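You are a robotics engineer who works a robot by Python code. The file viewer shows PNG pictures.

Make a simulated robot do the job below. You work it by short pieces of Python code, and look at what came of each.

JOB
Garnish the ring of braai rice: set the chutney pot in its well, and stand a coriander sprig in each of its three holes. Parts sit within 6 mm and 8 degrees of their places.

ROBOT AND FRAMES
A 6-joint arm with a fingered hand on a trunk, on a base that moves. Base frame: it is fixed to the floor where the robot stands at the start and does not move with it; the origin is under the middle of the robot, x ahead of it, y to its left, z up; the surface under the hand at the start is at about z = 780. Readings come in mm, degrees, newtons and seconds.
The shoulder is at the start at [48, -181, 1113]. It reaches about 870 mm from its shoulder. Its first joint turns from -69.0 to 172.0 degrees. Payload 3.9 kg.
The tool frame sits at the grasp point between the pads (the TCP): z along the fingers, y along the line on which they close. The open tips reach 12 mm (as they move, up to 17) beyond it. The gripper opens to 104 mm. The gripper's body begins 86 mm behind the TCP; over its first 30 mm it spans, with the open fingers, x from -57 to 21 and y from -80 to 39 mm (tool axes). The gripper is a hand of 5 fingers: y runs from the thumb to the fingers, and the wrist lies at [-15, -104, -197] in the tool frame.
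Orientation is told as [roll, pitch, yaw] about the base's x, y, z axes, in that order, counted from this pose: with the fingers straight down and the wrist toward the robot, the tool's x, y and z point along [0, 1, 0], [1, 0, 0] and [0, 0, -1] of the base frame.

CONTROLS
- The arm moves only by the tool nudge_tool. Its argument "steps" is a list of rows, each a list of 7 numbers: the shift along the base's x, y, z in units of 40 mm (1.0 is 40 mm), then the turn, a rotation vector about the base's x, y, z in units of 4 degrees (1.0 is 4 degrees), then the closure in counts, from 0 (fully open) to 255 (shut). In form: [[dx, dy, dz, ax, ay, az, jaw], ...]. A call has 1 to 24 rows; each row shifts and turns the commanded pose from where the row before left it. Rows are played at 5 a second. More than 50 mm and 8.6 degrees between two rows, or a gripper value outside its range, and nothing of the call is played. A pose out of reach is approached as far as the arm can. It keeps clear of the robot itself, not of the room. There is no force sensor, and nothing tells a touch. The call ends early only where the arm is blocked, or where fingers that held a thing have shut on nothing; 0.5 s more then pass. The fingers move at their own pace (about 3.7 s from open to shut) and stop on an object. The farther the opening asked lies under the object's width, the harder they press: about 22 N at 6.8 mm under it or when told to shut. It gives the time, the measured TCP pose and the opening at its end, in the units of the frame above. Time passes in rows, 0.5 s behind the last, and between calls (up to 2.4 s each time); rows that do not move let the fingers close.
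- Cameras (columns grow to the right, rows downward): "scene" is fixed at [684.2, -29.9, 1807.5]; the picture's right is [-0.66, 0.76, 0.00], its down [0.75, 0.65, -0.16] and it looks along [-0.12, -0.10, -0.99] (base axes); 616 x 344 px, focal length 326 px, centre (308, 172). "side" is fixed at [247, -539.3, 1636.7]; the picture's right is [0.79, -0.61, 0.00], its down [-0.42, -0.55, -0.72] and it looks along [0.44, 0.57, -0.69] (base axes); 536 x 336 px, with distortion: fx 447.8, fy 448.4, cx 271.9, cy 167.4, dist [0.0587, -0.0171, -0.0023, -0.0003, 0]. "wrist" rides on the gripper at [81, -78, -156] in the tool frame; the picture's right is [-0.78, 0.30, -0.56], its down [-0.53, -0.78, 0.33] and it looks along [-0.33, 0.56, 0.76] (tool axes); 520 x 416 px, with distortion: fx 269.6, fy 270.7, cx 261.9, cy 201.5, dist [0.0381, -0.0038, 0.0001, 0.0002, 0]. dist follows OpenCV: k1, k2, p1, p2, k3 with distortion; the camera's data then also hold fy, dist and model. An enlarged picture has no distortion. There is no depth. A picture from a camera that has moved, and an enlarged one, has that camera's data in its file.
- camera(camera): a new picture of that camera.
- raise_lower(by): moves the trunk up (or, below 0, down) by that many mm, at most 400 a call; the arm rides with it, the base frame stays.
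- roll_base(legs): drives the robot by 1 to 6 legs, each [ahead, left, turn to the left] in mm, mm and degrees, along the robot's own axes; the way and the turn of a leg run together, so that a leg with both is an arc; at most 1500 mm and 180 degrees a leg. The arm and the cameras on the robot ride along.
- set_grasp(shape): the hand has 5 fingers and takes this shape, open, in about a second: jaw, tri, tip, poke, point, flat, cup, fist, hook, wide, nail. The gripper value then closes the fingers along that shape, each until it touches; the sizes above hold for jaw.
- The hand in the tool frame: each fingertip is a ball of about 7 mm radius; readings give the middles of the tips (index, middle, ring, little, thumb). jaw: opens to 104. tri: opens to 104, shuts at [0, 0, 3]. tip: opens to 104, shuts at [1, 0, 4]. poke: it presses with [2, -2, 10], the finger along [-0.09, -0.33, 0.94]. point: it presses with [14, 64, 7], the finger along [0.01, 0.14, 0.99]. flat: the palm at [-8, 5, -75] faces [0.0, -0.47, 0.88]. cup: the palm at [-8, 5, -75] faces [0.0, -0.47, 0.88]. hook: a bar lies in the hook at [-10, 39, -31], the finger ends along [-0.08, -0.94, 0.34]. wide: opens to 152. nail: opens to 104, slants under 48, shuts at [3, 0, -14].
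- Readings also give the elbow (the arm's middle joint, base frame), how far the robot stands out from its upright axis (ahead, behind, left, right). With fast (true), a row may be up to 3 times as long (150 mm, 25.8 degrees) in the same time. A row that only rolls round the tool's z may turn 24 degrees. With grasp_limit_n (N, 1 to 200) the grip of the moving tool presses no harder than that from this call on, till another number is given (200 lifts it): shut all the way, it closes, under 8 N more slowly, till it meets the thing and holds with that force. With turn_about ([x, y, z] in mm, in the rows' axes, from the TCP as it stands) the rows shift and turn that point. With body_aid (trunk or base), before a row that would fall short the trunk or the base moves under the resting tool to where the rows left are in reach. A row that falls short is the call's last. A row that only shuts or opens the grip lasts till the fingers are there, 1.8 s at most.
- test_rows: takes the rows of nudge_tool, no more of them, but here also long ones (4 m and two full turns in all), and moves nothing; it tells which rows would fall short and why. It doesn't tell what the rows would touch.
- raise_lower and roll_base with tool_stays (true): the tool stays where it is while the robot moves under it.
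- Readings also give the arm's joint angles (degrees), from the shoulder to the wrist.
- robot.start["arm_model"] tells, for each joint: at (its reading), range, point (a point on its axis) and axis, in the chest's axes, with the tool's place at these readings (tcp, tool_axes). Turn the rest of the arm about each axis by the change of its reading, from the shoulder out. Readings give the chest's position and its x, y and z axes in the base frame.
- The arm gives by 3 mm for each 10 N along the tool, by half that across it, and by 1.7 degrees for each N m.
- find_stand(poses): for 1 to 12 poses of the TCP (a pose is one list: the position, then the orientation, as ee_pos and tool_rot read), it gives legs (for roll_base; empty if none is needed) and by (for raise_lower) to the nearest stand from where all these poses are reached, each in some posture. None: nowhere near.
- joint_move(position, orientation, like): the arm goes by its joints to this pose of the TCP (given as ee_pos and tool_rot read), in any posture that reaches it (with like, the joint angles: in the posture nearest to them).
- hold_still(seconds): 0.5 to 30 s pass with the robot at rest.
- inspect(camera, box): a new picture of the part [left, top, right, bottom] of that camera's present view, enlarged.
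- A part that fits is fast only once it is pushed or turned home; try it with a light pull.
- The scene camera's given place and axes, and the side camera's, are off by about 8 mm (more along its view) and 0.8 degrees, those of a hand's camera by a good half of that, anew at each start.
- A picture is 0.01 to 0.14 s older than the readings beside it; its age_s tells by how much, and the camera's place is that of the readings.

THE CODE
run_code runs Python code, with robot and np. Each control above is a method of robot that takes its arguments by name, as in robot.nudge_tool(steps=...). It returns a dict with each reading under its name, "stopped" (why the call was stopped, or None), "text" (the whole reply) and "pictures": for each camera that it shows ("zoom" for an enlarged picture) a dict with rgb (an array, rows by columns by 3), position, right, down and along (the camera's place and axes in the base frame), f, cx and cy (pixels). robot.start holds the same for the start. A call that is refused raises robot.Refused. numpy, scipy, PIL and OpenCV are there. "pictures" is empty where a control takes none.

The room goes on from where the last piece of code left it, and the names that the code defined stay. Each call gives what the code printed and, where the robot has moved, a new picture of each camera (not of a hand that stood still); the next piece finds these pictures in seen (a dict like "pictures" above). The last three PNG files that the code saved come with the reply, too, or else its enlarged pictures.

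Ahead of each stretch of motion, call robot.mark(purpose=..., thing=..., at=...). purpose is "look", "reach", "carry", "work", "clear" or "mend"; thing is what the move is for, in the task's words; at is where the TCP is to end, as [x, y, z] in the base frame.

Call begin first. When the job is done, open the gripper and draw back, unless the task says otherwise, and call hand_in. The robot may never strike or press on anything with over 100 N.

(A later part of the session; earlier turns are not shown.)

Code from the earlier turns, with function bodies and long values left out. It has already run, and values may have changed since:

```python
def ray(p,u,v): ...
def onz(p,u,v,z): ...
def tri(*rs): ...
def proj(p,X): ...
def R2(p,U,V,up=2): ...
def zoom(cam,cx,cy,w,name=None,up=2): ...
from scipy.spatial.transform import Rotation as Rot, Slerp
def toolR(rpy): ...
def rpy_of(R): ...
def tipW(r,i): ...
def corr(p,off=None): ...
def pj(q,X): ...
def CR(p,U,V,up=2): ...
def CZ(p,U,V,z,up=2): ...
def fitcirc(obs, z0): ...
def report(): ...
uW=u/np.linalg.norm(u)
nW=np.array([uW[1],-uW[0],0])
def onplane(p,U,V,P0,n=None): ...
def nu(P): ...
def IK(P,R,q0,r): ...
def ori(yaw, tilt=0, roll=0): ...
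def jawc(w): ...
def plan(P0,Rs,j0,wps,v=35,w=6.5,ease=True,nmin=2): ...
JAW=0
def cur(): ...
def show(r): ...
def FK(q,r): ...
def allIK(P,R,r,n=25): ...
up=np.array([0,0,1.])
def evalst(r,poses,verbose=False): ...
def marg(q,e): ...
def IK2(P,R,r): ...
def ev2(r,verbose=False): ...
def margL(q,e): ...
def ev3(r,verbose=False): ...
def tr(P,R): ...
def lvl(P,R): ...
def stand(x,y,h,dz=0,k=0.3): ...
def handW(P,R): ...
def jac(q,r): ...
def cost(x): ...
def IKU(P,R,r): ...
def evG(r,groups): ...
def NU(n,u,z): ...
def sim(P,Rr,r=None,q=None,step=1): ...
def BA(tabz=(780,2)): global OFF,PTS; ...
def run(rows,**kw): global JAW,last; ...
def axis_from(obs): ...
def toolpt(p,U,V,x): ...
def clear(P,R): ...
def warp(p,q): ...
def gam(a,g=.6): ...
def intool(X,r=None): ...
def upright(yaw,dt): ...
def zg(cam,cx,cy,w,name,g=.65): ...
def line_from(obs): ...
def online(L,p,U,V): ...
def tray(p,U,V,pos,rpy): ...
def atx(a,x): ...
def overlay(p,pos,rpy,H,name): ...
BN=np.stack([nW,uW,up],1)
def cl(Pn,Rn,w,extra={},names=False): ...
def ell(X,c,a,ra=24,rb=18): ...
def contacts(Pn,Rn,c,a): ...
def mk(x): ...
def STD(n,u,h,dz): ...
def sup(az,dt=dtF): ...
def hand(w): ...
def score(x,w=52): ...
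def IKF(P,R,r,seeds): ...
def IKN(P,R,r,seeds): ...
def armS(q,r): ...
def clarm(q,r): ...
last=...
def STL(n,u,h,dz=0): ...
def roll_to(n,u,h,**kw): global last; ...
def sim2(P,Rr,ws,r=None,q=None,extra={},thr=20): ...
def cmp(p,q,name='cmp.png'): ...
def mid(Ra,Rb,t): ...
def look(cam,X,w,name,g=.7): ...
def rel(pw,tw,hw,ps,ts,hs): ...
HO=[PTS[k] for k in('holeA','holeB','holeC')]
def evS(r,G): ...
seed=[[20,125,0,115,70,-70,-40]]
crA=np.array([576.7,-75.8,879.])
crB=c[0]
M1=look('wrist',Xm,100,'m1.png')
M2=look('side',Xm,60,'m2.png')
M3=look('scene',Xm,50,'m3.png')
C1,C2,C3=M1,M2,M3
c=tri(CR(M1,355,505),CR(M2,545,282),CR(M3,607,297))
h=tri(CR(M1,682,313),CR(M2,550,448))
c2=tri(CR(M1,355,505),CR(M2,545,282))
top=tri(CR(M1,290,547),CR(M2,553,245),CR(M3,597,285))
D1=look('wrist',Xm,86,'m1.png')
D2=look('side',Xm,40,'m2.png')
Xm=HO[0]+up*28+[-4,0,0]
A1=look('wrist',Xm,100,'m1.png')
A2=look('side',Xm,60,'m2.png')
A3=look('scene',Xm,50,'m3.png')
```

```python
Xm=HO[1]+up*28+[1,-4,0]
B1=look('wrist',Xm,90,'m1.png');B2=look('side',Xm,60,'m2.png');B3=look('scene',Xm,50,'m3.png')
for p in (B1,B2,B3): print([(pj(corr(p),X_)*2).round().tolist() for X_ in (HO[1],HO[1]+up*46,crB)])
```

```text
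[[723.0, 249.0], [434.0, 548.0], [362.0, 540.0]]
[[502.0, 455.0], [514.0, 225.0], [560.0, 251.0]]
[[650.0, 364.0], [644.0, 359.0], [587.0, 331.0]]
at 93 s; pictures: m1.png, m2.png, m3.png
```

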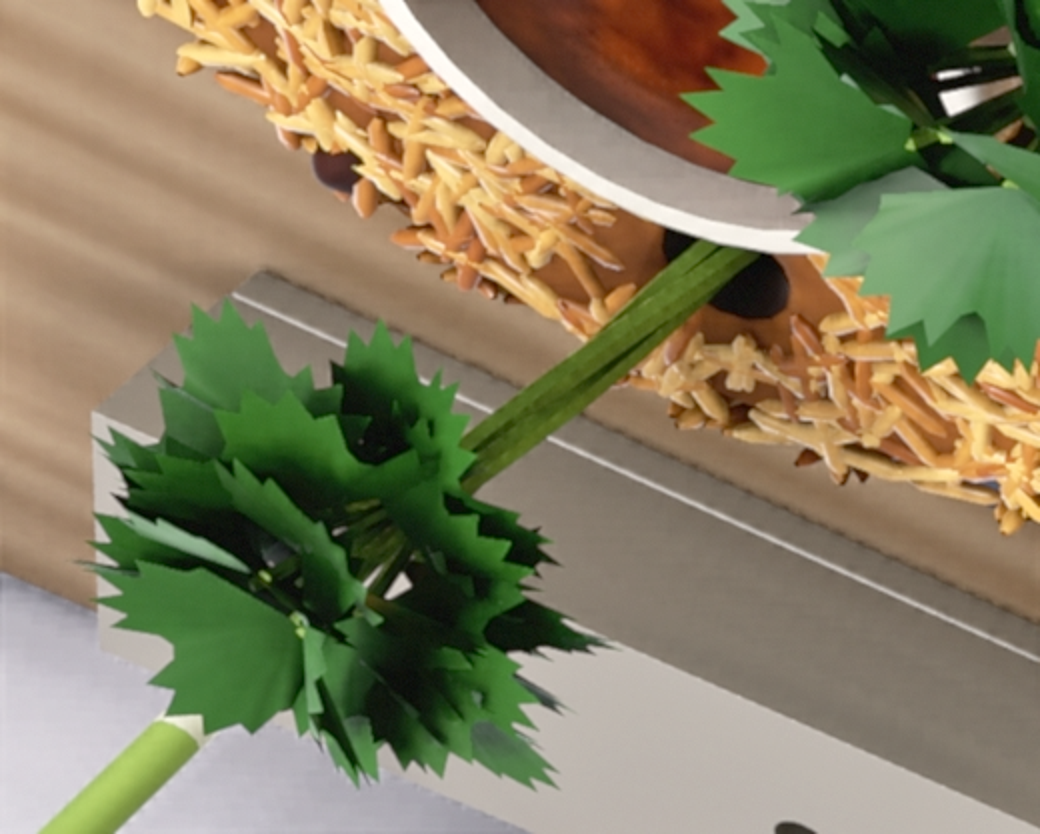

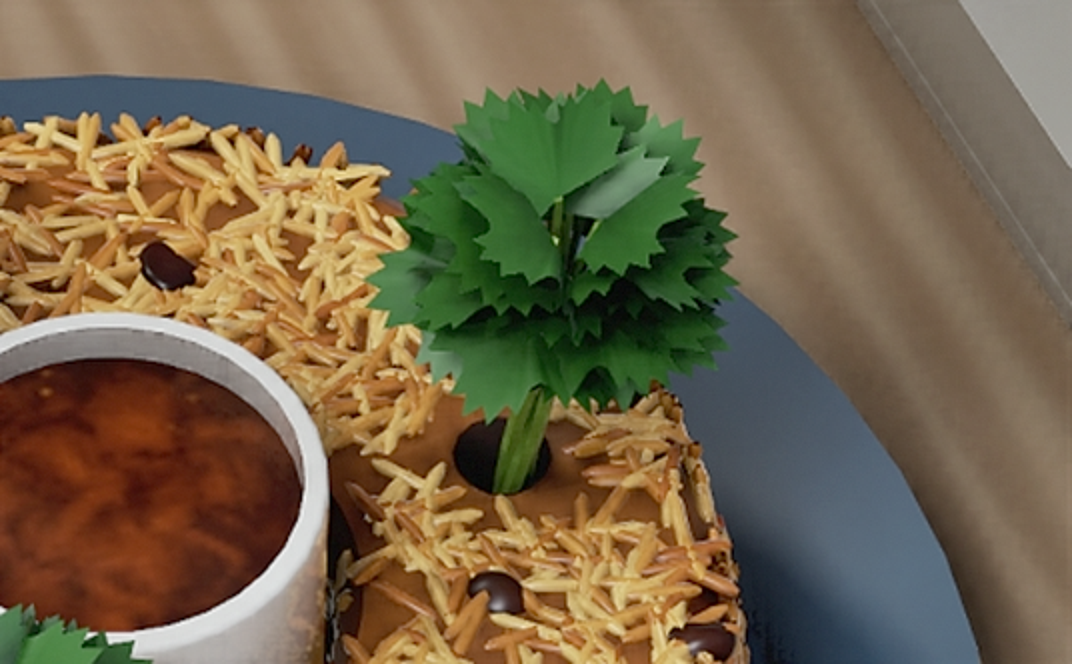

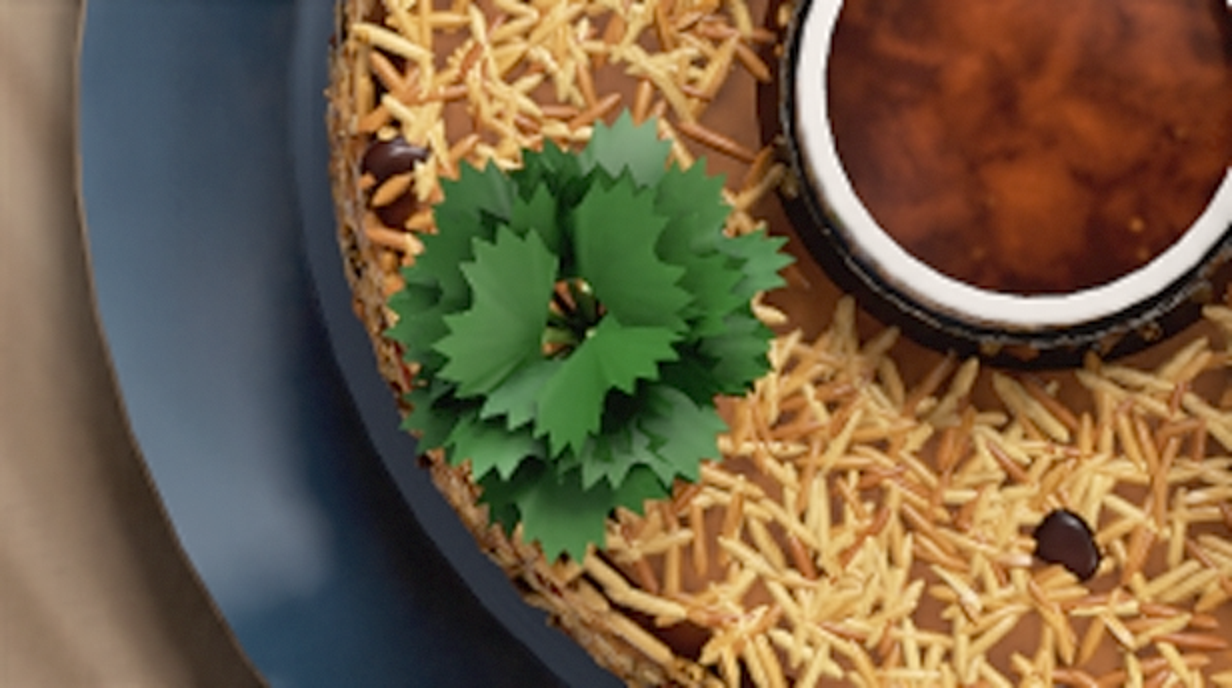

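```python
def lean(cr,ho,st):
    c=tri(*[CR(*a) for a in cr]);h=tri(*[CR(*a) for a in ho]);c2=tri(*[CR(*a) for a in cr[:2]])
    Ns=[];ds=[]
    for p,a,b in st:
        o,d1=CR(p,*a);_,d2=CR(p,*b);n=np.cross(d1,d2);n/=np.linalg.norm(n);Ns.append(n);ds.append(n@o)
    S=lambda z:np.linalg.solve(np.vstack([Ns,up]),np.r_[ds,h[0][2]+z])-h[0]
    d=c[0]-h[0];m=S(0);e=d-m
    print('crown',d,c[1],'(2cam',c2[0]-h[0],') |',np.hypot(*d[:2]).round(1),'mouth',m,np.hypot(*m[:2]).round(1),'z25',S(25),'tilt',np.degrees(np.arctan2(np.hypot(*e[:2]),e[2])).round(1),'dir',np.degrees(np.arctan2(d[1],d[0])).round(),'hole',h[0]);return c[0]
crA=lean([(A1,135,440),(A2,508,270),(A3,640,283)],[(A1,591,359),(A2,564,450)],[(A1,(615,332),(350,392)),(A2,(550,478),(538,415))])
crB=lean([(B1,335,560),(B2,560,250),(B3,583,332)],[(B1,725,264),(B2,502,456)],[(B1,(722,258),(470,462)),(B2,(510,487),(538,400))])
crC=lean([(C1,355,505),(C2,545,282),(C3,607,297)],[(C1,682,313),(C2,550,448)],[(D1,(905,165),(715,303)),(D2,(548,630),(535,345))])
```

```text
crown [-9.83 -1.57 44.88] [0.3, 0.4, 0.4] (2cam [-9.57 -1.44 44.68] ) | 10.0 mouth [-2.24  1.78  0.  ] 2.9 z25 [-6.25 -0.39 25.  ] tilt 10.5 dir -171.0 hole [584.23 -77.69 833.5 ]
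crown [ 1.26 -7.79 47.87] [0.7, 1.0, 0.5] (2cam [ 0.85 -8.01 48.15] ) | 7.9 mouth [ 1.8  -1.36  0.  ] 2.3 z25 [ 3.22 -5.42 25.  ] tilt 7.7 dir -81.0 hole [679.05 -50.04 833.17]
crown [-5.55 -8.79 45.86] [0.9, 0.9, 0.5] (2cam [-5.22 -9.04 45.62] ) | 10.4 mouth [-1.08 -1.29  0.  ] 1.7 z25 [-3.1  -4.54 25.  ] tilt 10.8 dir -122.0 hole [607.86  18.15 832.63]
at 93 s; pictures: none, as the robot has not moved
```

```python
import cv2
def snap():
    return {(k,cam):look(cam,HO[k]+up*40,w,'t.png') for k in range(3) for cam,w in (('side',60),('scene',50))}
def gm(p):
    a=p['rgb'].astype(float);return ((a[...,1]>a[...,0]*1.15)&(a[...,1]>a[...,2]*1.15)).astype(np.uint8)
def moved(p,q):
    m=cv2.erode(gm(p),np.ones((3,3)));H,W=m.shape;yy,xx=np.mgrid[:H,:W];m[np.hypot(xx-W/2,yy-H/2)>150]=0
    g=lambda z:cv2.GaussianBlur(z['rgb'][...,1].astype(np.float32),(0,0),1.2)
    Wp=np.eye(2,3,dtype=np.float32);cc,Wp=cv2.findTransformECC(g(q),g(p),Wp,cv2.MOTION_EUCLIDEAN,(3,200,1e-6),m,1)
    c=np.array([xx[m>0].mean(),yy[m>0].mean()]);d=c-(Wp[:,:2]@c+Wp[:,2]);s=np.linalg.norm(HO[0]+up*40-p['position'])/p['f']
    return (d*s).round(2).tolist(),round(float(np.degrees(Wp[0,1])),1),round(cc,3)
S0=snap();r=robot.hold_still(seconds=6);S1=snap()
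for k in S0: print(k,moved(S0[k],S1[k]))
import os;os.remove('t.png')
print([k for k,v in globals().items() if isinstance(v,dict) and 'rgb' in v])
```

```text
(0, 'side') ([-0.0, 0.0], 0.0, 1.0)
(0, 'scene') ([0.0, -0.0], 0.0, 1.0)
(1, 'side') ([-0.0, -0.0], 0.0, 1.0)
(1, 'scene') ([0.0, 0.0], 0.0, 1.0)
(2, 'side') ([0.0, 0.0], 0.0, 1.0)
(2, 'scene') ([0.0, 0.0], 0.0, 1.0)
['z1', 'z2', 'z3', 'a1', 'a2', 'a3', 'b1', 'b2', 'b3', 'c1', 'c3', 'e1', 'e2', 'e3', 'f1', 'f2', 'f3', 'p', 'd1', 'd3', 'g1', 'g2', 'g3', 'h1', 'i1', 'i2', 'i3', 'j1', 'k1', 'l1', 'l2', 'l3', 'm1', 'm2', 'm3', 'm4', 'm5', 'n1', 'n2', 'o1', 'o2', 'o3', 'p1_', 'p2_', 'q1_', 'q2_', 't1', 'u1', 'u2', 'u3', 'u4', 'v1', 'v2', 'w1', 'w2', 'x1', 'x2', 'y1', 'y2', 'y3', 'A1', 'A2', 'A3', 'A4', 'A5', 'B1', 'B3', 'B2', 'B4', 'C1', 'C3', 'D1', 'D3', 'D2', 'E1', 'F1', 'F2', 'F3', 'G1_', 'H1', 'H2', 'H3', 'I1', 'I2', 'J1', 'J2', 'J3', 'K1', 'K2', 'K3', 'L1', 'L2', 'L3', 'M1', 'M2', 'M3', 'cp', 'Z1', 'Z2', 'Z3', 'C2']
at 99 s; pictures: scene, wrist, side, 455_zoom.png, 457_zoom.png, 459_zoom.png
```

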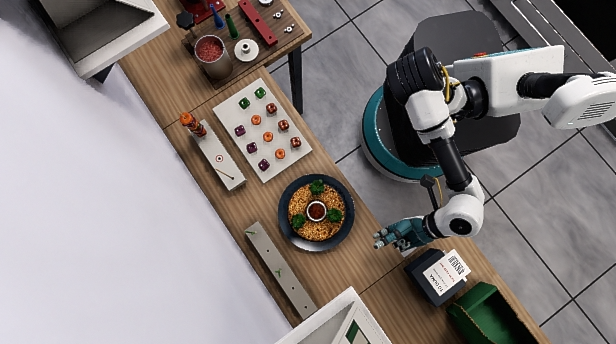

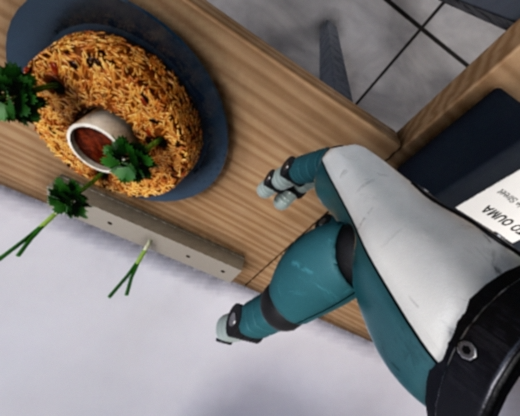

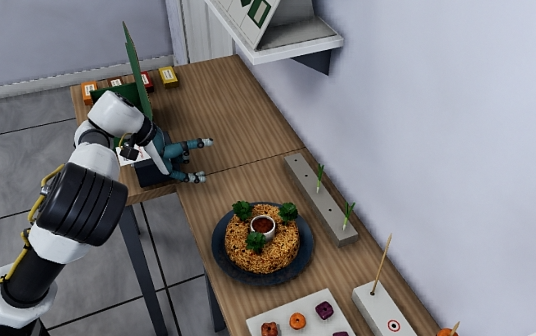

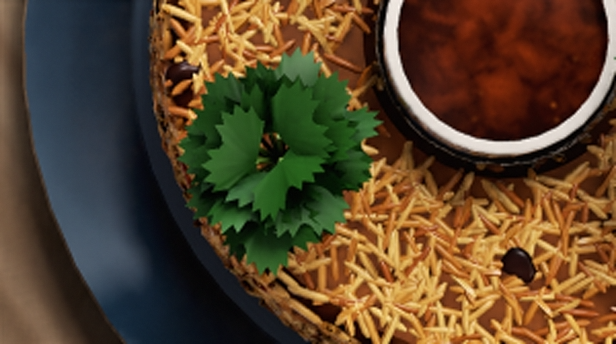

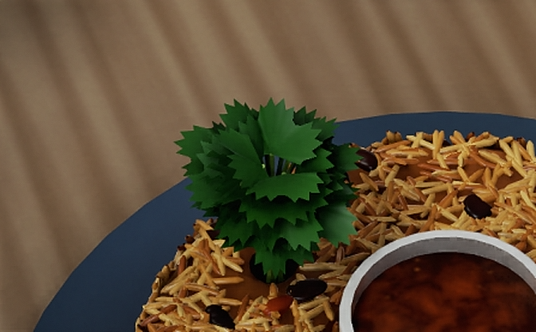

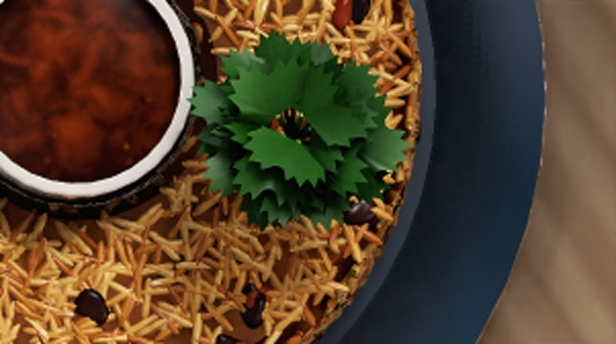

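```python
HM=[np.array([583.9,-77.8,833]),np.array([678.8,-50.1,833]),np.array([607.4,18.1,833])]
CRN=[crA.copy(),np.array([680.6,-57.6,879.6]),crC.copy()];print(CRN)
def mend(k,az,p=25,rest=2.0,cT=np.array([0,-2.3,3.8])):
    piv=HM[k]-up*15;a0=CRN[k]-piv;a0/=np.linalg.norm(a0);ax=np.cross(up,a0);th=np.arcsin(np.linalg.norm(ax));ax/=np.linalg.norm(ax)
    Ru=sup(az,np.array([0,np.cos(np.radians(p)),np.sin(np.radians(p))]));Q=Rot.from_rotvec(ax*th).as_matrix();Rg=Q@Ru;Pg=CRN[k]-Rg@cT
    h=Ru[:,2]*[1,1,0];h/=np.linalg.norm(h);Qb=Rot.from_rotvec(-ax*(th-np.radians(rest))).as_matrix()
    return dict(Pg=Pg,Rg=Rg,ap=Q@h,h=h,Pu=piv+Qb@(Pg-piv),Ru=Qb@Rg,th=np.degrees(th),piv=piv,ax=ax)
def others(k): return {'ABC'[j]:(nu(CRN[j]),25) for j in range(3) if j!=k}
def shifted(dn,du):
    r=dict(last);r['chest position']=(np.array(last['chest position'])+dn*nW+du*uW).tolist();return r
f=lambda d:{k:v[0] for k,v in d.items() if v[0]<20}
for k,azs in ((1,(-60,-65,-70)),(2,(-45,-50,-55,-60))):
  for az in azs:
    for p in (22,26):
        m=mend(k,az,p);ik=[IKN(P,R,last,seed) for P,R in ((m['Pg']-m['ap']*40,m['Rg']),(m['Pg'],m['Rg']),(m['Pu']-up*4,m['Ru']))]
        print('ABC'[k],az,p,[i[0] for i in ik],'shelf',min(clarm(np.array(i[1]),last)['a_shL'] for i in ik),'grasp',f(cl(nu(m['Pg']),BN.T@m['Rg'],40,others(k),True)),'press',f(cl(nu(m['Pu']-up*4),BN.T@m['Ru'],24,others(k),True)),'open',f(cl(nu(m['Pu']+up),BN.T@m['Ru'],38,others(k),True)))
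```

```text
[array([574.4 , -79.25, 878.38]), array([680.6, -57.6, 879.6]), array([602.3 ,   9.36, 878.48])]
B -60 22 [19.6, 15.2, 15.1] shelf 40 grasp {'ring': 5.0, 'pot': 5.7, 'C': 15.1} press {'ring': 3.3, 'pot': 5.7, 'C': 12.9} open {'ring': 4.7, 'pot': 6.0, 'C': 13.9}
B -60 26 [20.0, 15.8, 15.7] shelf 32 grasp {'ring': 7.1, 'pot': 5.9, 'C': 15.8} press {'ring': 7.0, 'pot': 5.9, 'C': 14.1} open {'ring': 6.6, 'pot': 5.9, 'C': 14.2}
B -65 22 [20.4, 16.8, 16.7] shelf 31 grasp {'ring': 4.9, 'pot': 8.4} press {'ring': 3.3, 'pot': 8.3} open {'ring': 4.6, 'pot': 8.3}
B -65 26 [21.0, 17.3, 17.3] shelf 27 grasp {'ring': 7.0, 'pot': 8.4} press {'ring': 6.9, 'pot': 8.3} open {'ring': 6.6, 'pot': 8.4}
B -70 22 [17.7, 17.7, 17.6] shelf 30 grasp {'ring': 4.8, 'pot': 10.8} press {'ring': 3.3, 'pot': 10.3} open {'ring': 4.6, 'pot': 10.7}
B -70 26 [18.4, 18.1, 18.1] shelf 25 grasp {'ring': 6.9, 'pot': 11.1} press {'ring': 6.9, 'pot': 10.4} open {'ring': 6.5, 'pot': 10.7}
C -45 22 [10.4, -20.4, 6.3] shelf 128 grasp {'ring': 4.3} press {'ring': 4.4} open {'ring': 3.7}
C -45 26 [9.0, -21.7, 6.3] shelf 119 grasp {'ring': 6.3} press {'ring': 6.0} open {'ring': 5.6}
C -50 22 [16.0, -12.9, 10.6] shelf 123 grasp {'ring': 4.5} press {'ring': 4.4} open {'ring': 3.8}
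C -50 26 [15.2, -14.7, 10.6] shelf 112 grasp {'ring': 6.5} press {'ring': 6.1} open {'ring': 5.7}
C -55 22 [19.6, 4.1, 13.4] shelf 115 grasp {'ring': 4.7} press {'ring': 4.5} open {'ring': 3.8}
C -55 26 [19.1, 2.3, 13.4] shelf 105 grasp {'ring': 6.8} press {'ring': 6.1} open {'ring': 5.7}
C -60 22 [19.8, 8.8, 15.2] shelf 105 grasp {'ring': 4.9} press {'ring': 4.5} open {'ring': 3.9}
C -60 26 [21.6, 7.6, 15.3] shelf 93 grasp {'ring': 7.0} press {'ring': 6.2} open {'ring': 5.8}
at 99 s; pictures: none, as the robot has not moved
```

```python
mB=mend(1,-67,24);Pc,Rc=cur();Pre=mB['Pg']-mB['ap']*42;print(mB['th'],nu(Pre),nu(mB['Pg']),nu(mB['Pu']))
ALL={'ABC'[j]:(nu(CRN[j]),25) for j in range(3)}
rows,P_,R_=plan(Pc,Rc,JAW,[(NU(622,218,912),mid(Rc,mB['Rg'],.72),152),(Pre,mB['Rg'],152,24)])
ws=[90]+[104*(1-r[6]/255)+8 for r in rows];print([r[6] for r in rows])
sim2(P_,R_,ws,extra=ALL,thr=30)
tx=robot.test_rows(steps=rows)['text'];print(tx[:30])
```

```text
7.136899750194982 [656.51 150.04 884.8 ] [672.77 111.67 879.59] [670.23 116.58 879.64]
[48.0, 63.0, 79.0, 94.0, 109.0, 125.0, 140.0, 152.0, 152.0, 152.0, 152.0, 152.0]
[536. 272. 945.] [ 30 142 126  99 -76 -70] 0.0 0.49 {}
[542. 272. 943.] [ 28 143 123 100 -76 -69] 0.0 0.53 {}
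[555. 269. 940.] [ 24 143 118 103 -77 -67] 0.0 0.6 {}
[568. 264. 936.] [ 21 143 113 105 -78 -66] 0.0 0.68 {}
[581. 257. 932.] [ 19 142 108 107 -79 -64] 0.0 0.74 {}
[593. 249. 927.] [ 16 141 104 109 -81 -63] 0.0 0.8 {}
[604. 238. 922.] [ 14 140  99 111 -83 -61] 0.0 0.85 {}
[615. 227. 916.] [ 12 139  94 113 -85 -60] 0.0 0.88 {}
[624. 215. 911.] [ 10 137  89 114 -87 -59] 0.0 0.9 {}
[634. 200. 904.] [  9 135  85 114 -89 -58] 0.0 0.88 {}
[644. 180. 896.] [  8 132  82 113 -91 -58] 0.0 0.85 {'ring': (21.8, 'mid1'), 'C': (26.9, 'idx0'), 'a_shL': 30}
[653. 159. 888.] [  8 129  78 112 -93 -57] 0.0 0.8 {'ring': (10.8, 'mid1'), 'pot': (24.7, 'idx0'), 'B': (18.1, 'th0'), 'C': (26.3, 'idx1'), 'a_shL': 27}
[657. 150. 885.] [  8 128  77 112 -94 -57] 0.0 0.77 {'ring': (7.6, 'mid1'), 'pot': (19.2, 'idx0'), 'B': (8.8, 'th0'), 'C': (26.4, 'idx1h'), 'a_shL': 28}
every row is in reach
fingerti
at 99 s; pictures: scene, wrist, side
```

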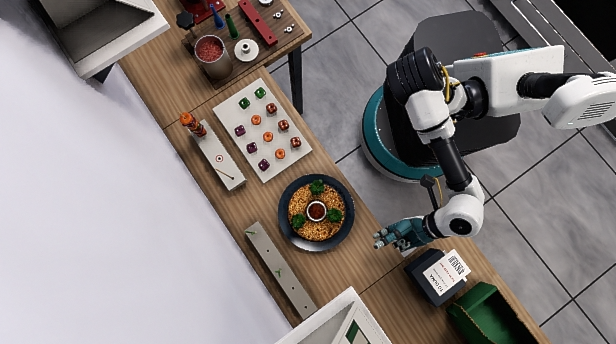

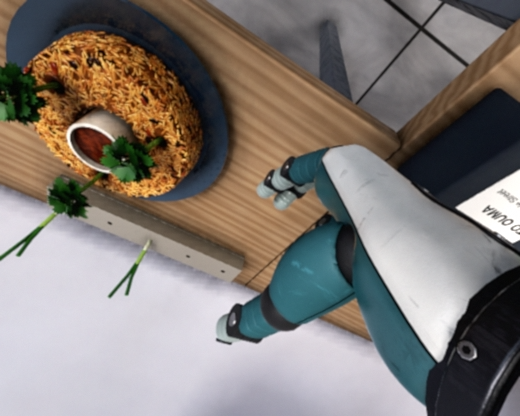

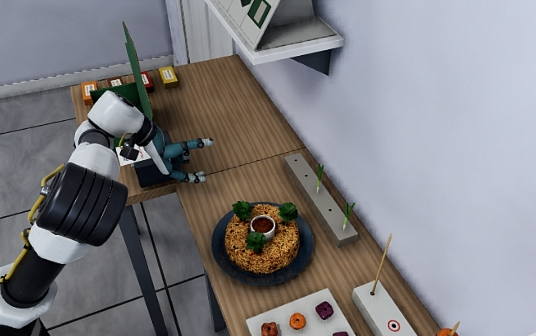

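```python
robot.mark(purpose="mend",thing="leaning coriander sprig in the far hole",at=[float(x) for x in mB['Pu']])
for r in rows: r[6]=152.
run(rows)
Pc,Rc=cur();print(Pc-Pre,np.degrees(Rot.from_matrix(Rc@mB['Rg'].T).as_rotvec()))
XB=HO[1]+up*28+[1,-4,0]
M1=look('wrist',XB,130,'m1.png');M2=look('side',XB,60,'m2.png')
for p in (M1,M2): print([(pj(corr(p),X_)*2).round().tolist() for X_ in (HM[1],CRN[1])])
```

```text
{'stopped': None, 'clock': 102.0, 'ee_pos': [671.6, -12.8, 884.7], 'tool_rot': [0.7, 58.8, 99.7], 'opening': 43.7, 'fingertips': [[8.6, 28.6, 4.6], [-9.2, 28.1, 3.9], [-24.3, -7.2, -55.1], [-36.6, -7.2, -61.1], [-1.3, -29.3, 2.3]], 'joint angles': [10.3, 127.5, 0.0, 79.2, 111.3, -94.4, -55.2], 'elbow': [386.6, -44.5, 1086.3], 'chest position': [-30.9, 134.8, 915.1], 'robot x, y, heading': [-90.1, 68.0, 51.9]}
[-1.73 -0.74 -0.1 ] [ 0.11 -0.17 -0.03]
[[561.0, 232.0], [488.0, 574.0]]
[[503.0, 452.0], [564.0, 248.0]]
at 102 s; pictures: scene, wrist, side, m1.png, m2.png
```

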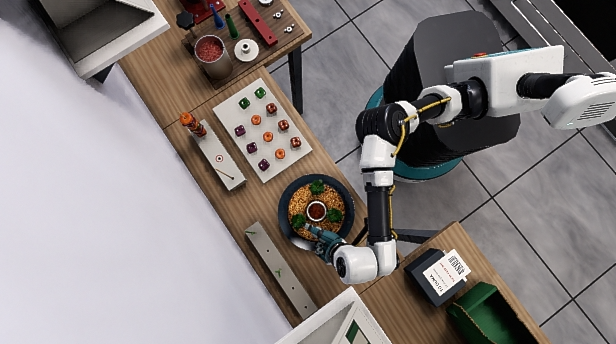

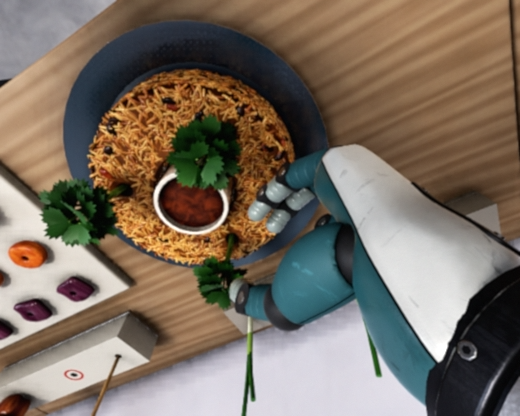

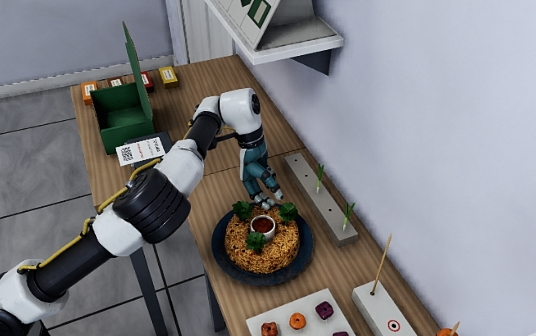

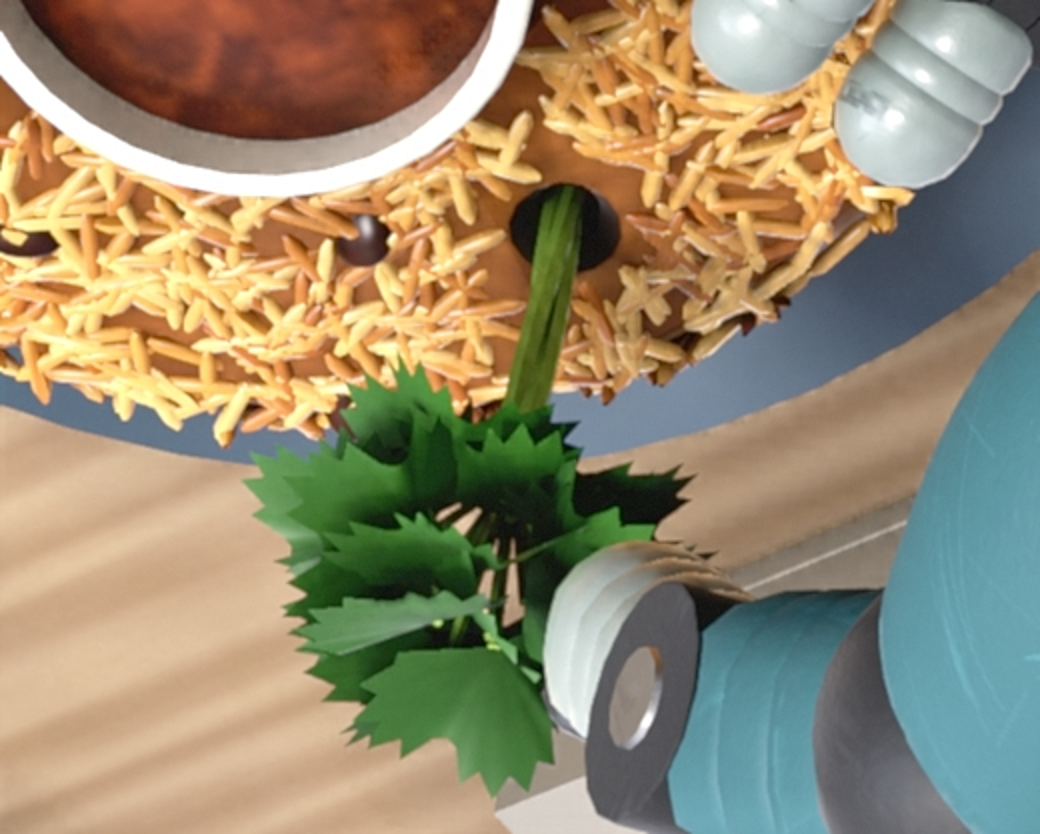

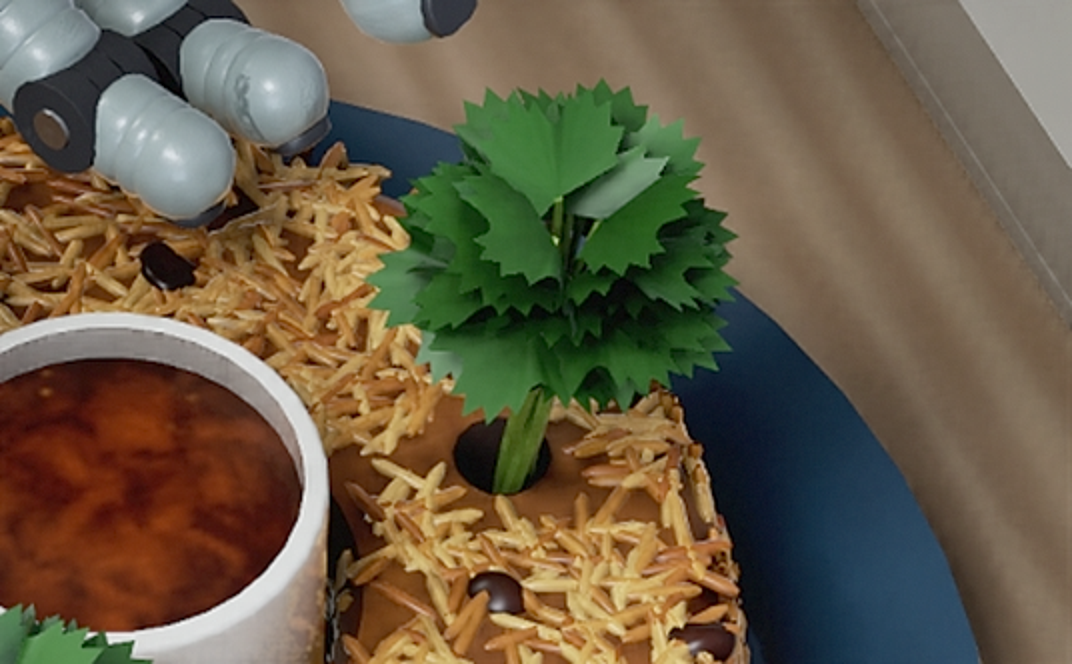

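```python
rows,P_,R_=plan(Pc,Rc,152,[(mB['Pg']+[-.3,0,.3],mB['Rg'],152,14)])
run(rows)
Pc,Rc=cur();print(Pc-mB['Pg'],intool(CRN[1]))
M1=look('wrist',XB,150,'m1.png');M2=look('side',XB,60,'m2.png');M3=look('scene',XB,50,'m3.png')
for p in (M1,M2,M3): print([(pj(corr(p),X_)*2).round().tolist() for X_ in (HM[1],CRN[1])])
```

```text
{'stopped': None, 'clock': 103.5, 'ee_pos': [679.9, -53.2, 880.7], 'tool_rot': [0.6, 58.8, 99.8], 'opening': 43.7, 'fingertips': [[8.6, 28.6, 4.6], [-9.2, 28.1, 3.9], [-24.3, -7.2, -55.1], [-36.6, -7.2, -61.1], [-1.3, -29.3, 2.3]], 'joint angles': [15.2, 120.9, 0.0, 78.1, 103.7, -98.1, -58.1], 'elbow': [389.8, -76.0, 1062.5], 'chest position': [-30.8, 134.6, 915.1], 'robot x, y, heading': [-90.1, 68.0, 51.9]}
[0.01 0.01 1.11] [ 0.01 -1.37  4.38]
[[541.0, 262.0], [504.0, 551.0]]
[[503.0, 452.0], [564.0, 248.0]]
[[649.0, 367.0], [583.0, 331.0]]
at 103 s; pictures: scene, wrist, side, m1.png, m2.png, m3.png
```

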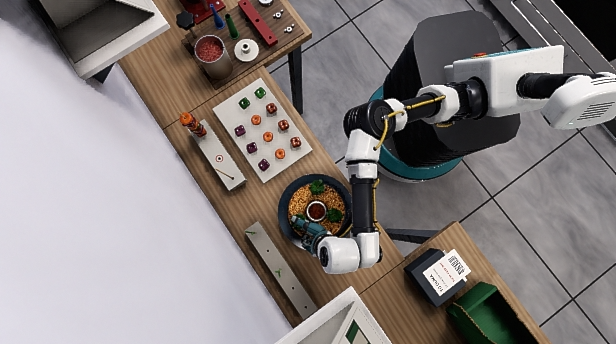

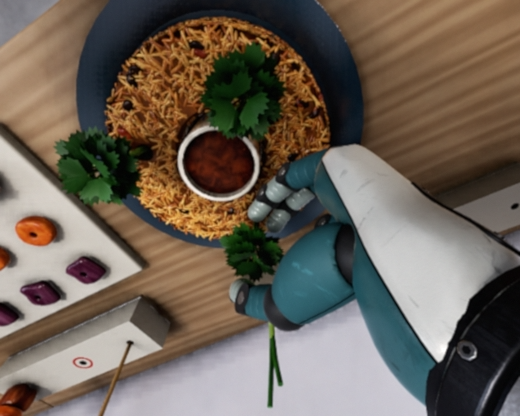

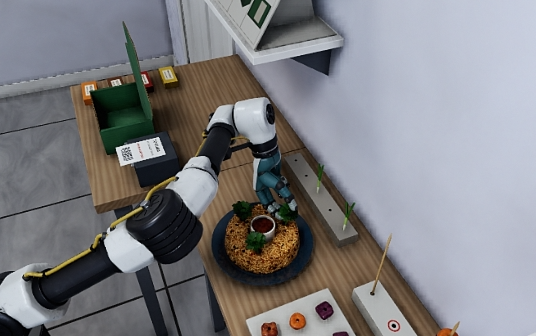

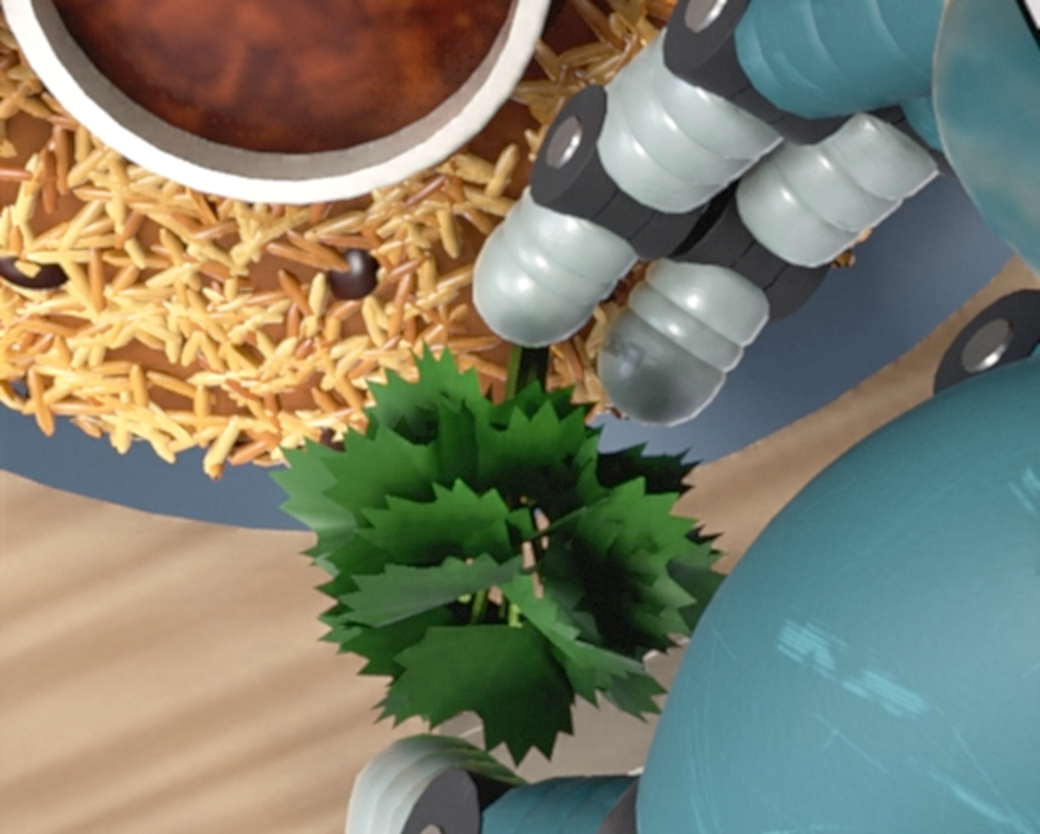

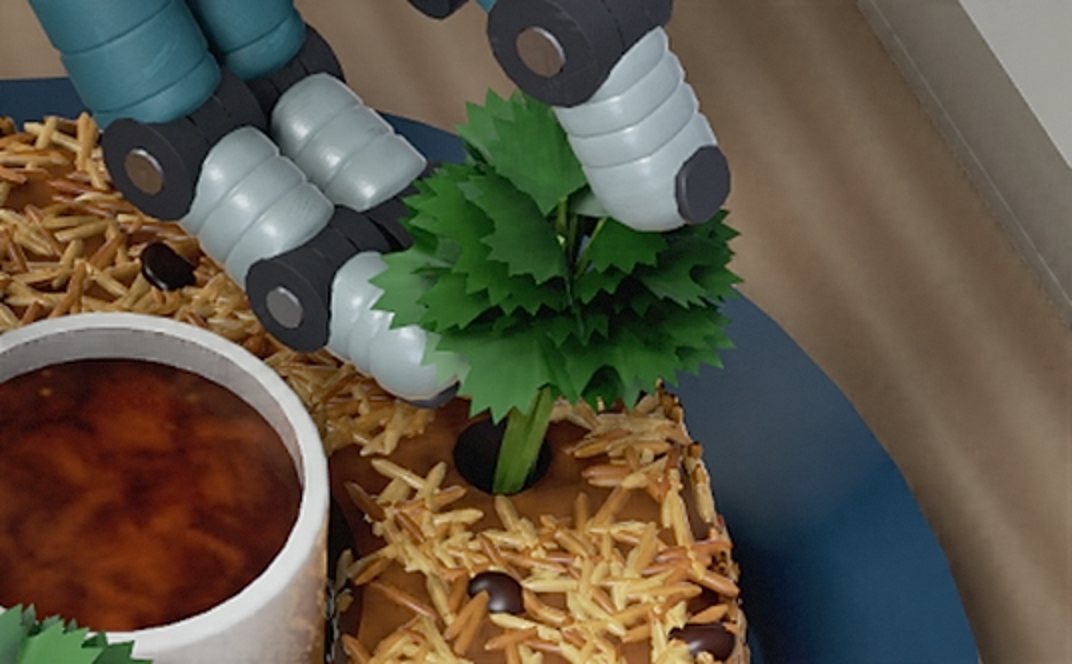

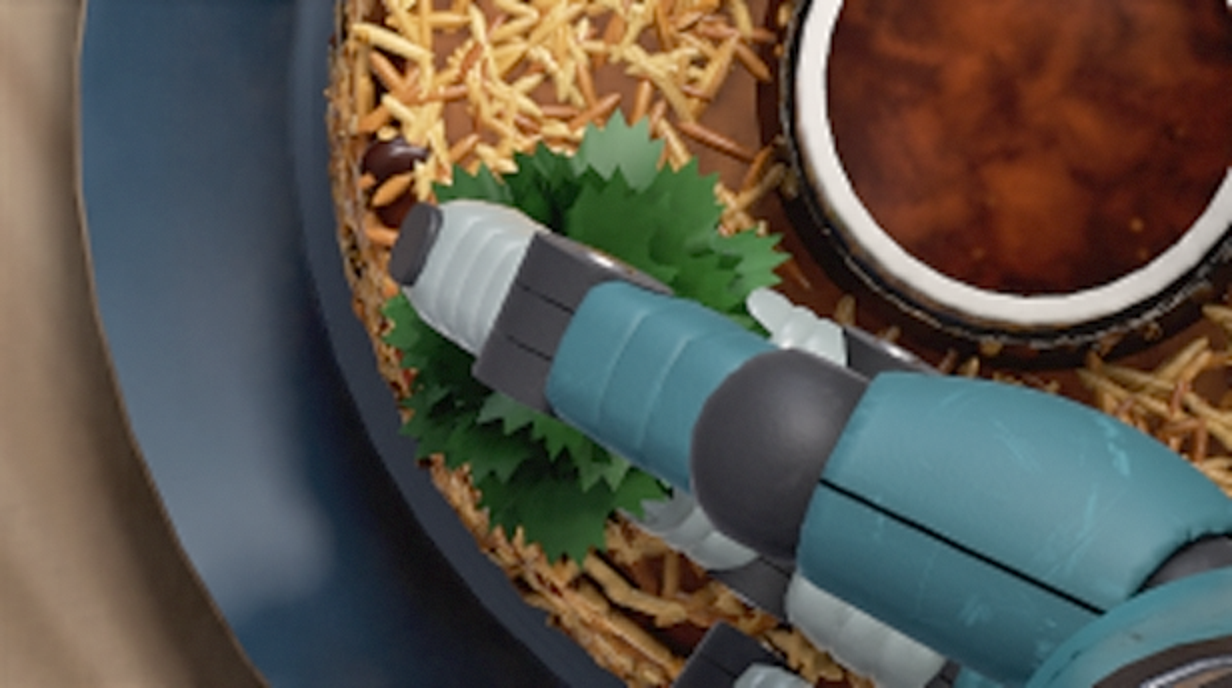

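```python
Bs0,Bc0,Bw0=M2,M3,M1
run([[0]*6+[255.]]*2,grasp_limit_n=4)
M1=look('wrist',XB,150,'m1.png');M2=look('side',XB,60,'m2.png');M3=look('scene',XB,50,'m3.png')
```

```text
{'stopped': None, 'clock': 105.4, 'ee_pos': [679.8, -53.0, 880.7], 'tool_rot': [0.9, 58.8, 99.8], 'opening': 21.8, 'fingertips': [[8.7, 17.0, 3.5], [-9.7, 16.5, 4.6], [-24.8, -6.3, -61.5], [-35.7, -7.4, -67.8], [0.0, -20.7, 2.7]], 'joint angles': [15.2, 120.9, 0.0, 78.1, 103.7, -98.1, -58.1], 'elbow': [391.0, -76.5, 1062.5], 'chest position': [-30.8, 134.6, 915.1], 'robot x, y, heading': [-90.1, 68.0, 51.9]}
at 105 s; pictures: scene, wrist, side, m1.png, m2.png, m3.png
```

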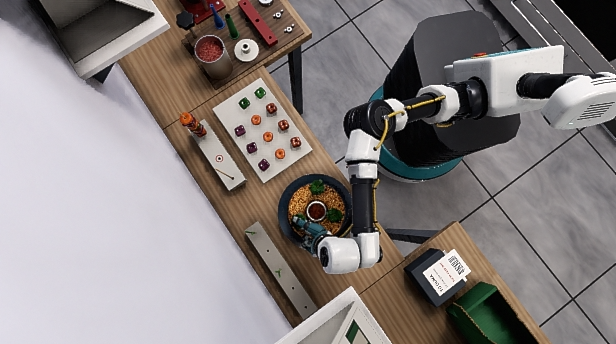

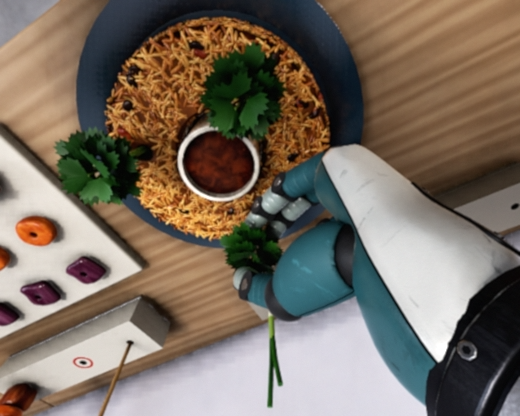

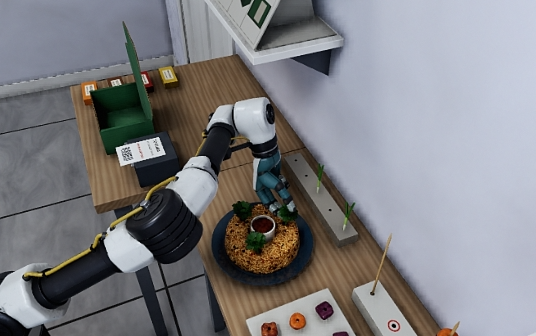

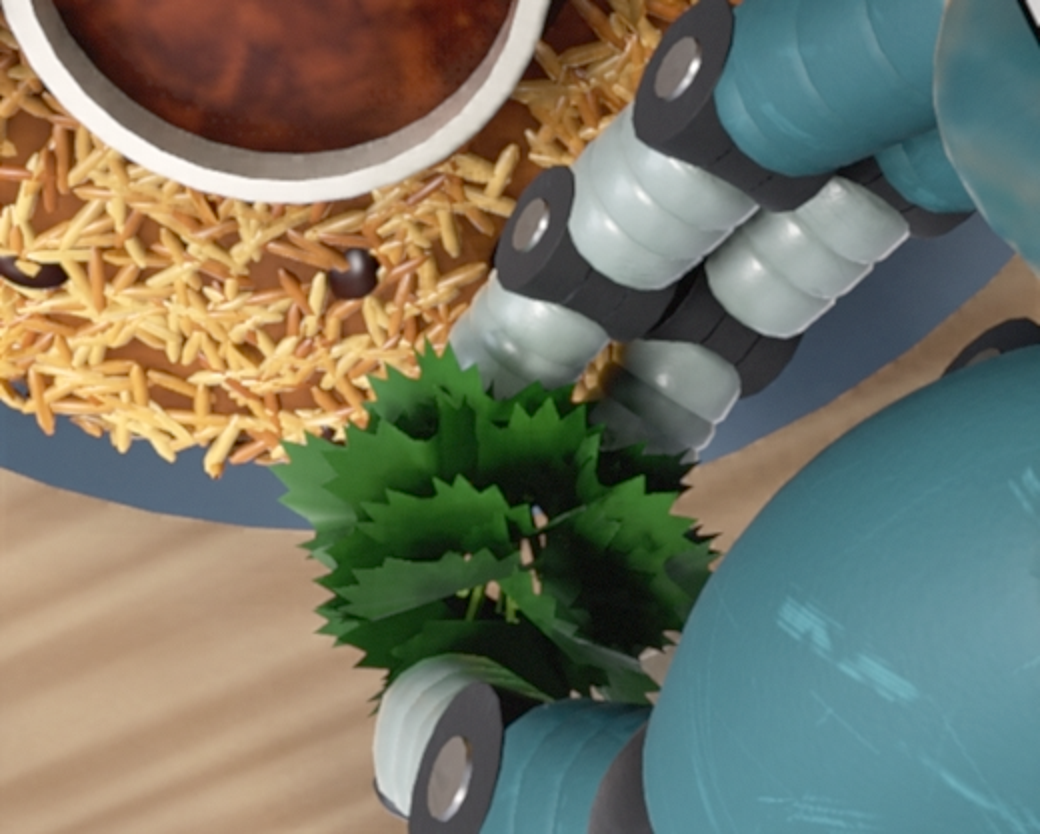

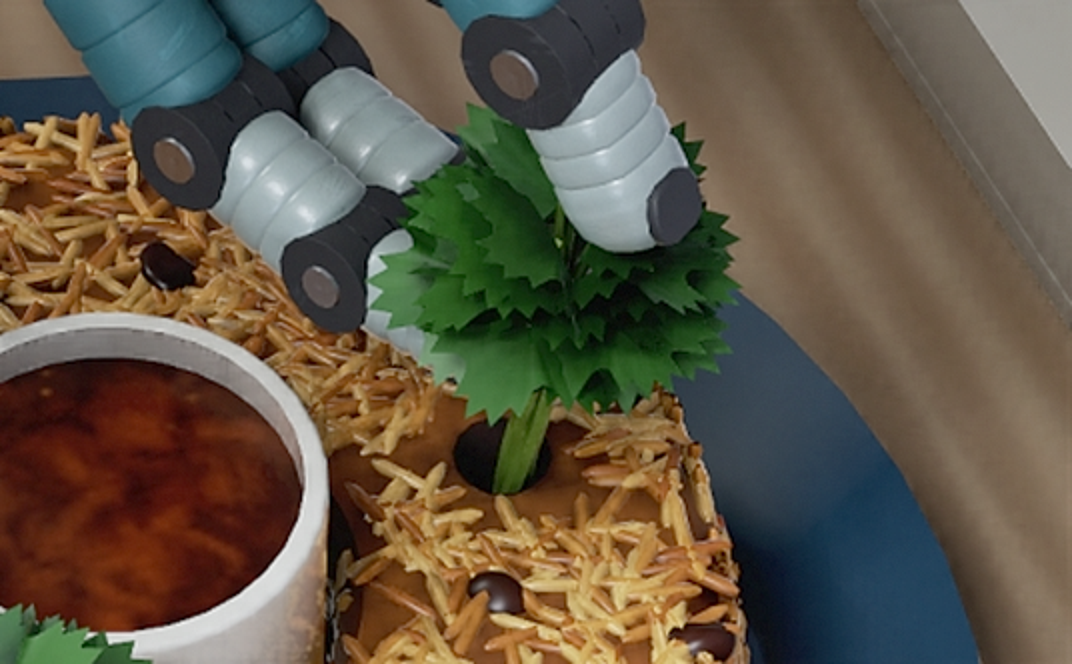

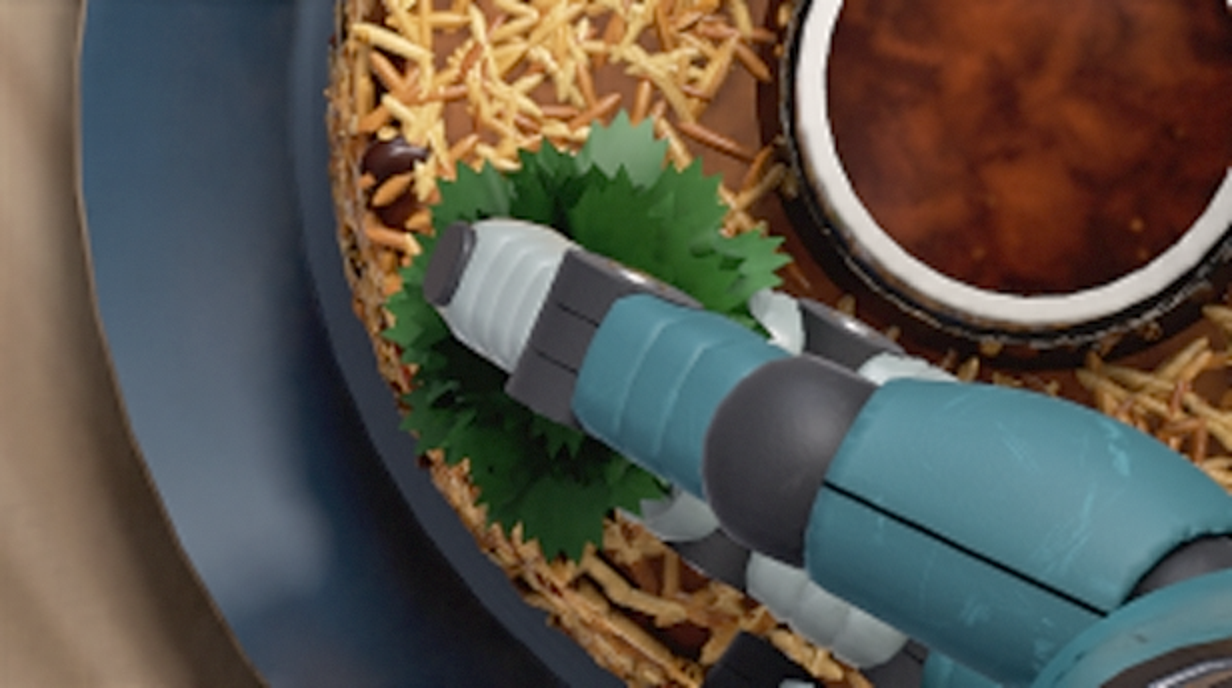

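```python
Pg,Rg=cur()
def setup(k,dirdeg,tilt):
    L=np.array([np.cos(np.radians(dirdeg)),np.sin(np.radians(dirdeg)),0]);a=up*np.cos(np.radians(tilt))+L*np.sin(np.radians(tilt));o=HM[k]-up*15
    return L,[intool(o+a*s) for s in (-15,15,61.5)]
def state(k,pts):
    P,R=cur();X=[P+R@p-HM[k] for p in pts];d=X[2]-X[0];print('tip',X[0],'mouth',X[1],'crown',X[2],'tilt',np.degrees(d[:2]/d[2]));return X
L,ptsB=setup(1,-70,7.7);state(1,ptsB)
Q=Rot.from_rotvec(-np.cross(up,L)*np.radians(6.5)).as_matrix();piv=HM[1]-up*12+L*.4
Pu=piv+Q@(Pg-piv)+up*1.5;Ru=Q@Rg
rows,P_,R_=plan(Pg,Rg,255,[(Pu,Ru,255)],w=3.5);print(len(rows))
run(rows);state(1,ptsB)
M1=look('wrist',XB,150,'m1.png');M2=look('side',XB,60,'m2.png');M3=look('scene',XB,50,'m3.png')
Pc,Rc=cur();cB=Pc+Rc@Rg.T@(CRN[1]-Pg)
for p in (M1,M2,M3): print([(pj(corr(p),X_)*2).round().tolist() for X_ in (HM[1],Pc+Rc@ptsB[1],Pg+Rg@ptsB[1],cB)])
```

```text
tip [ -0.69   1.89 -29.86] mouth [ 0.69 -1.89 -0.14] crown [ 2.82 -7.74 45.95] tilt [ 2.65 -7.28]
4
{'stopped': None, 'clock': 106.5, 'ee_pos': [678.7, -46.8, 882.3], 'tool_rot': [-1.7, 65.3, 97.5], 'opening': 21.8, 'fingertips': [[8.7, 17.0, 3.5], [-9.7, 16.5, 4.6], [-24.9, -6.4, -61.8], [-36.0, -5.8, -68.0], [0.0, -20.7, 2.7]], 'joint angles': [13.4, 121.8, 0.0, 82.3, 99.6, -98.6, -53.7], 'elbow': [388.8, -71.0, 1064.1], 'chest position': [-30.9, 134.7, 915.1], 'robot x, y, heading': [-90.1, 68.0, 51.9]}
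tip [  1.17  -0.37 -28.33] mouth [ 1.41 -0.89  1.66] crown [ 1.77 -1.7  48.15] tilt [ 0.45 -0.99]
[[554.0, 247.0], [556.0, 265.0], [546.0, 257.0], [528.0, 543.0]]
[[503.0, 452.0], [517.0, 443.0], [516.0, 459.0], [528.0, 212.0]]
[[649.0, 367.0], [636.0, 371.0], [634.0, 361.0], [629.0, 359.0]]
at 107 s; pictures: scene, wrist, side, m1.png, m2.png, m3.png
```

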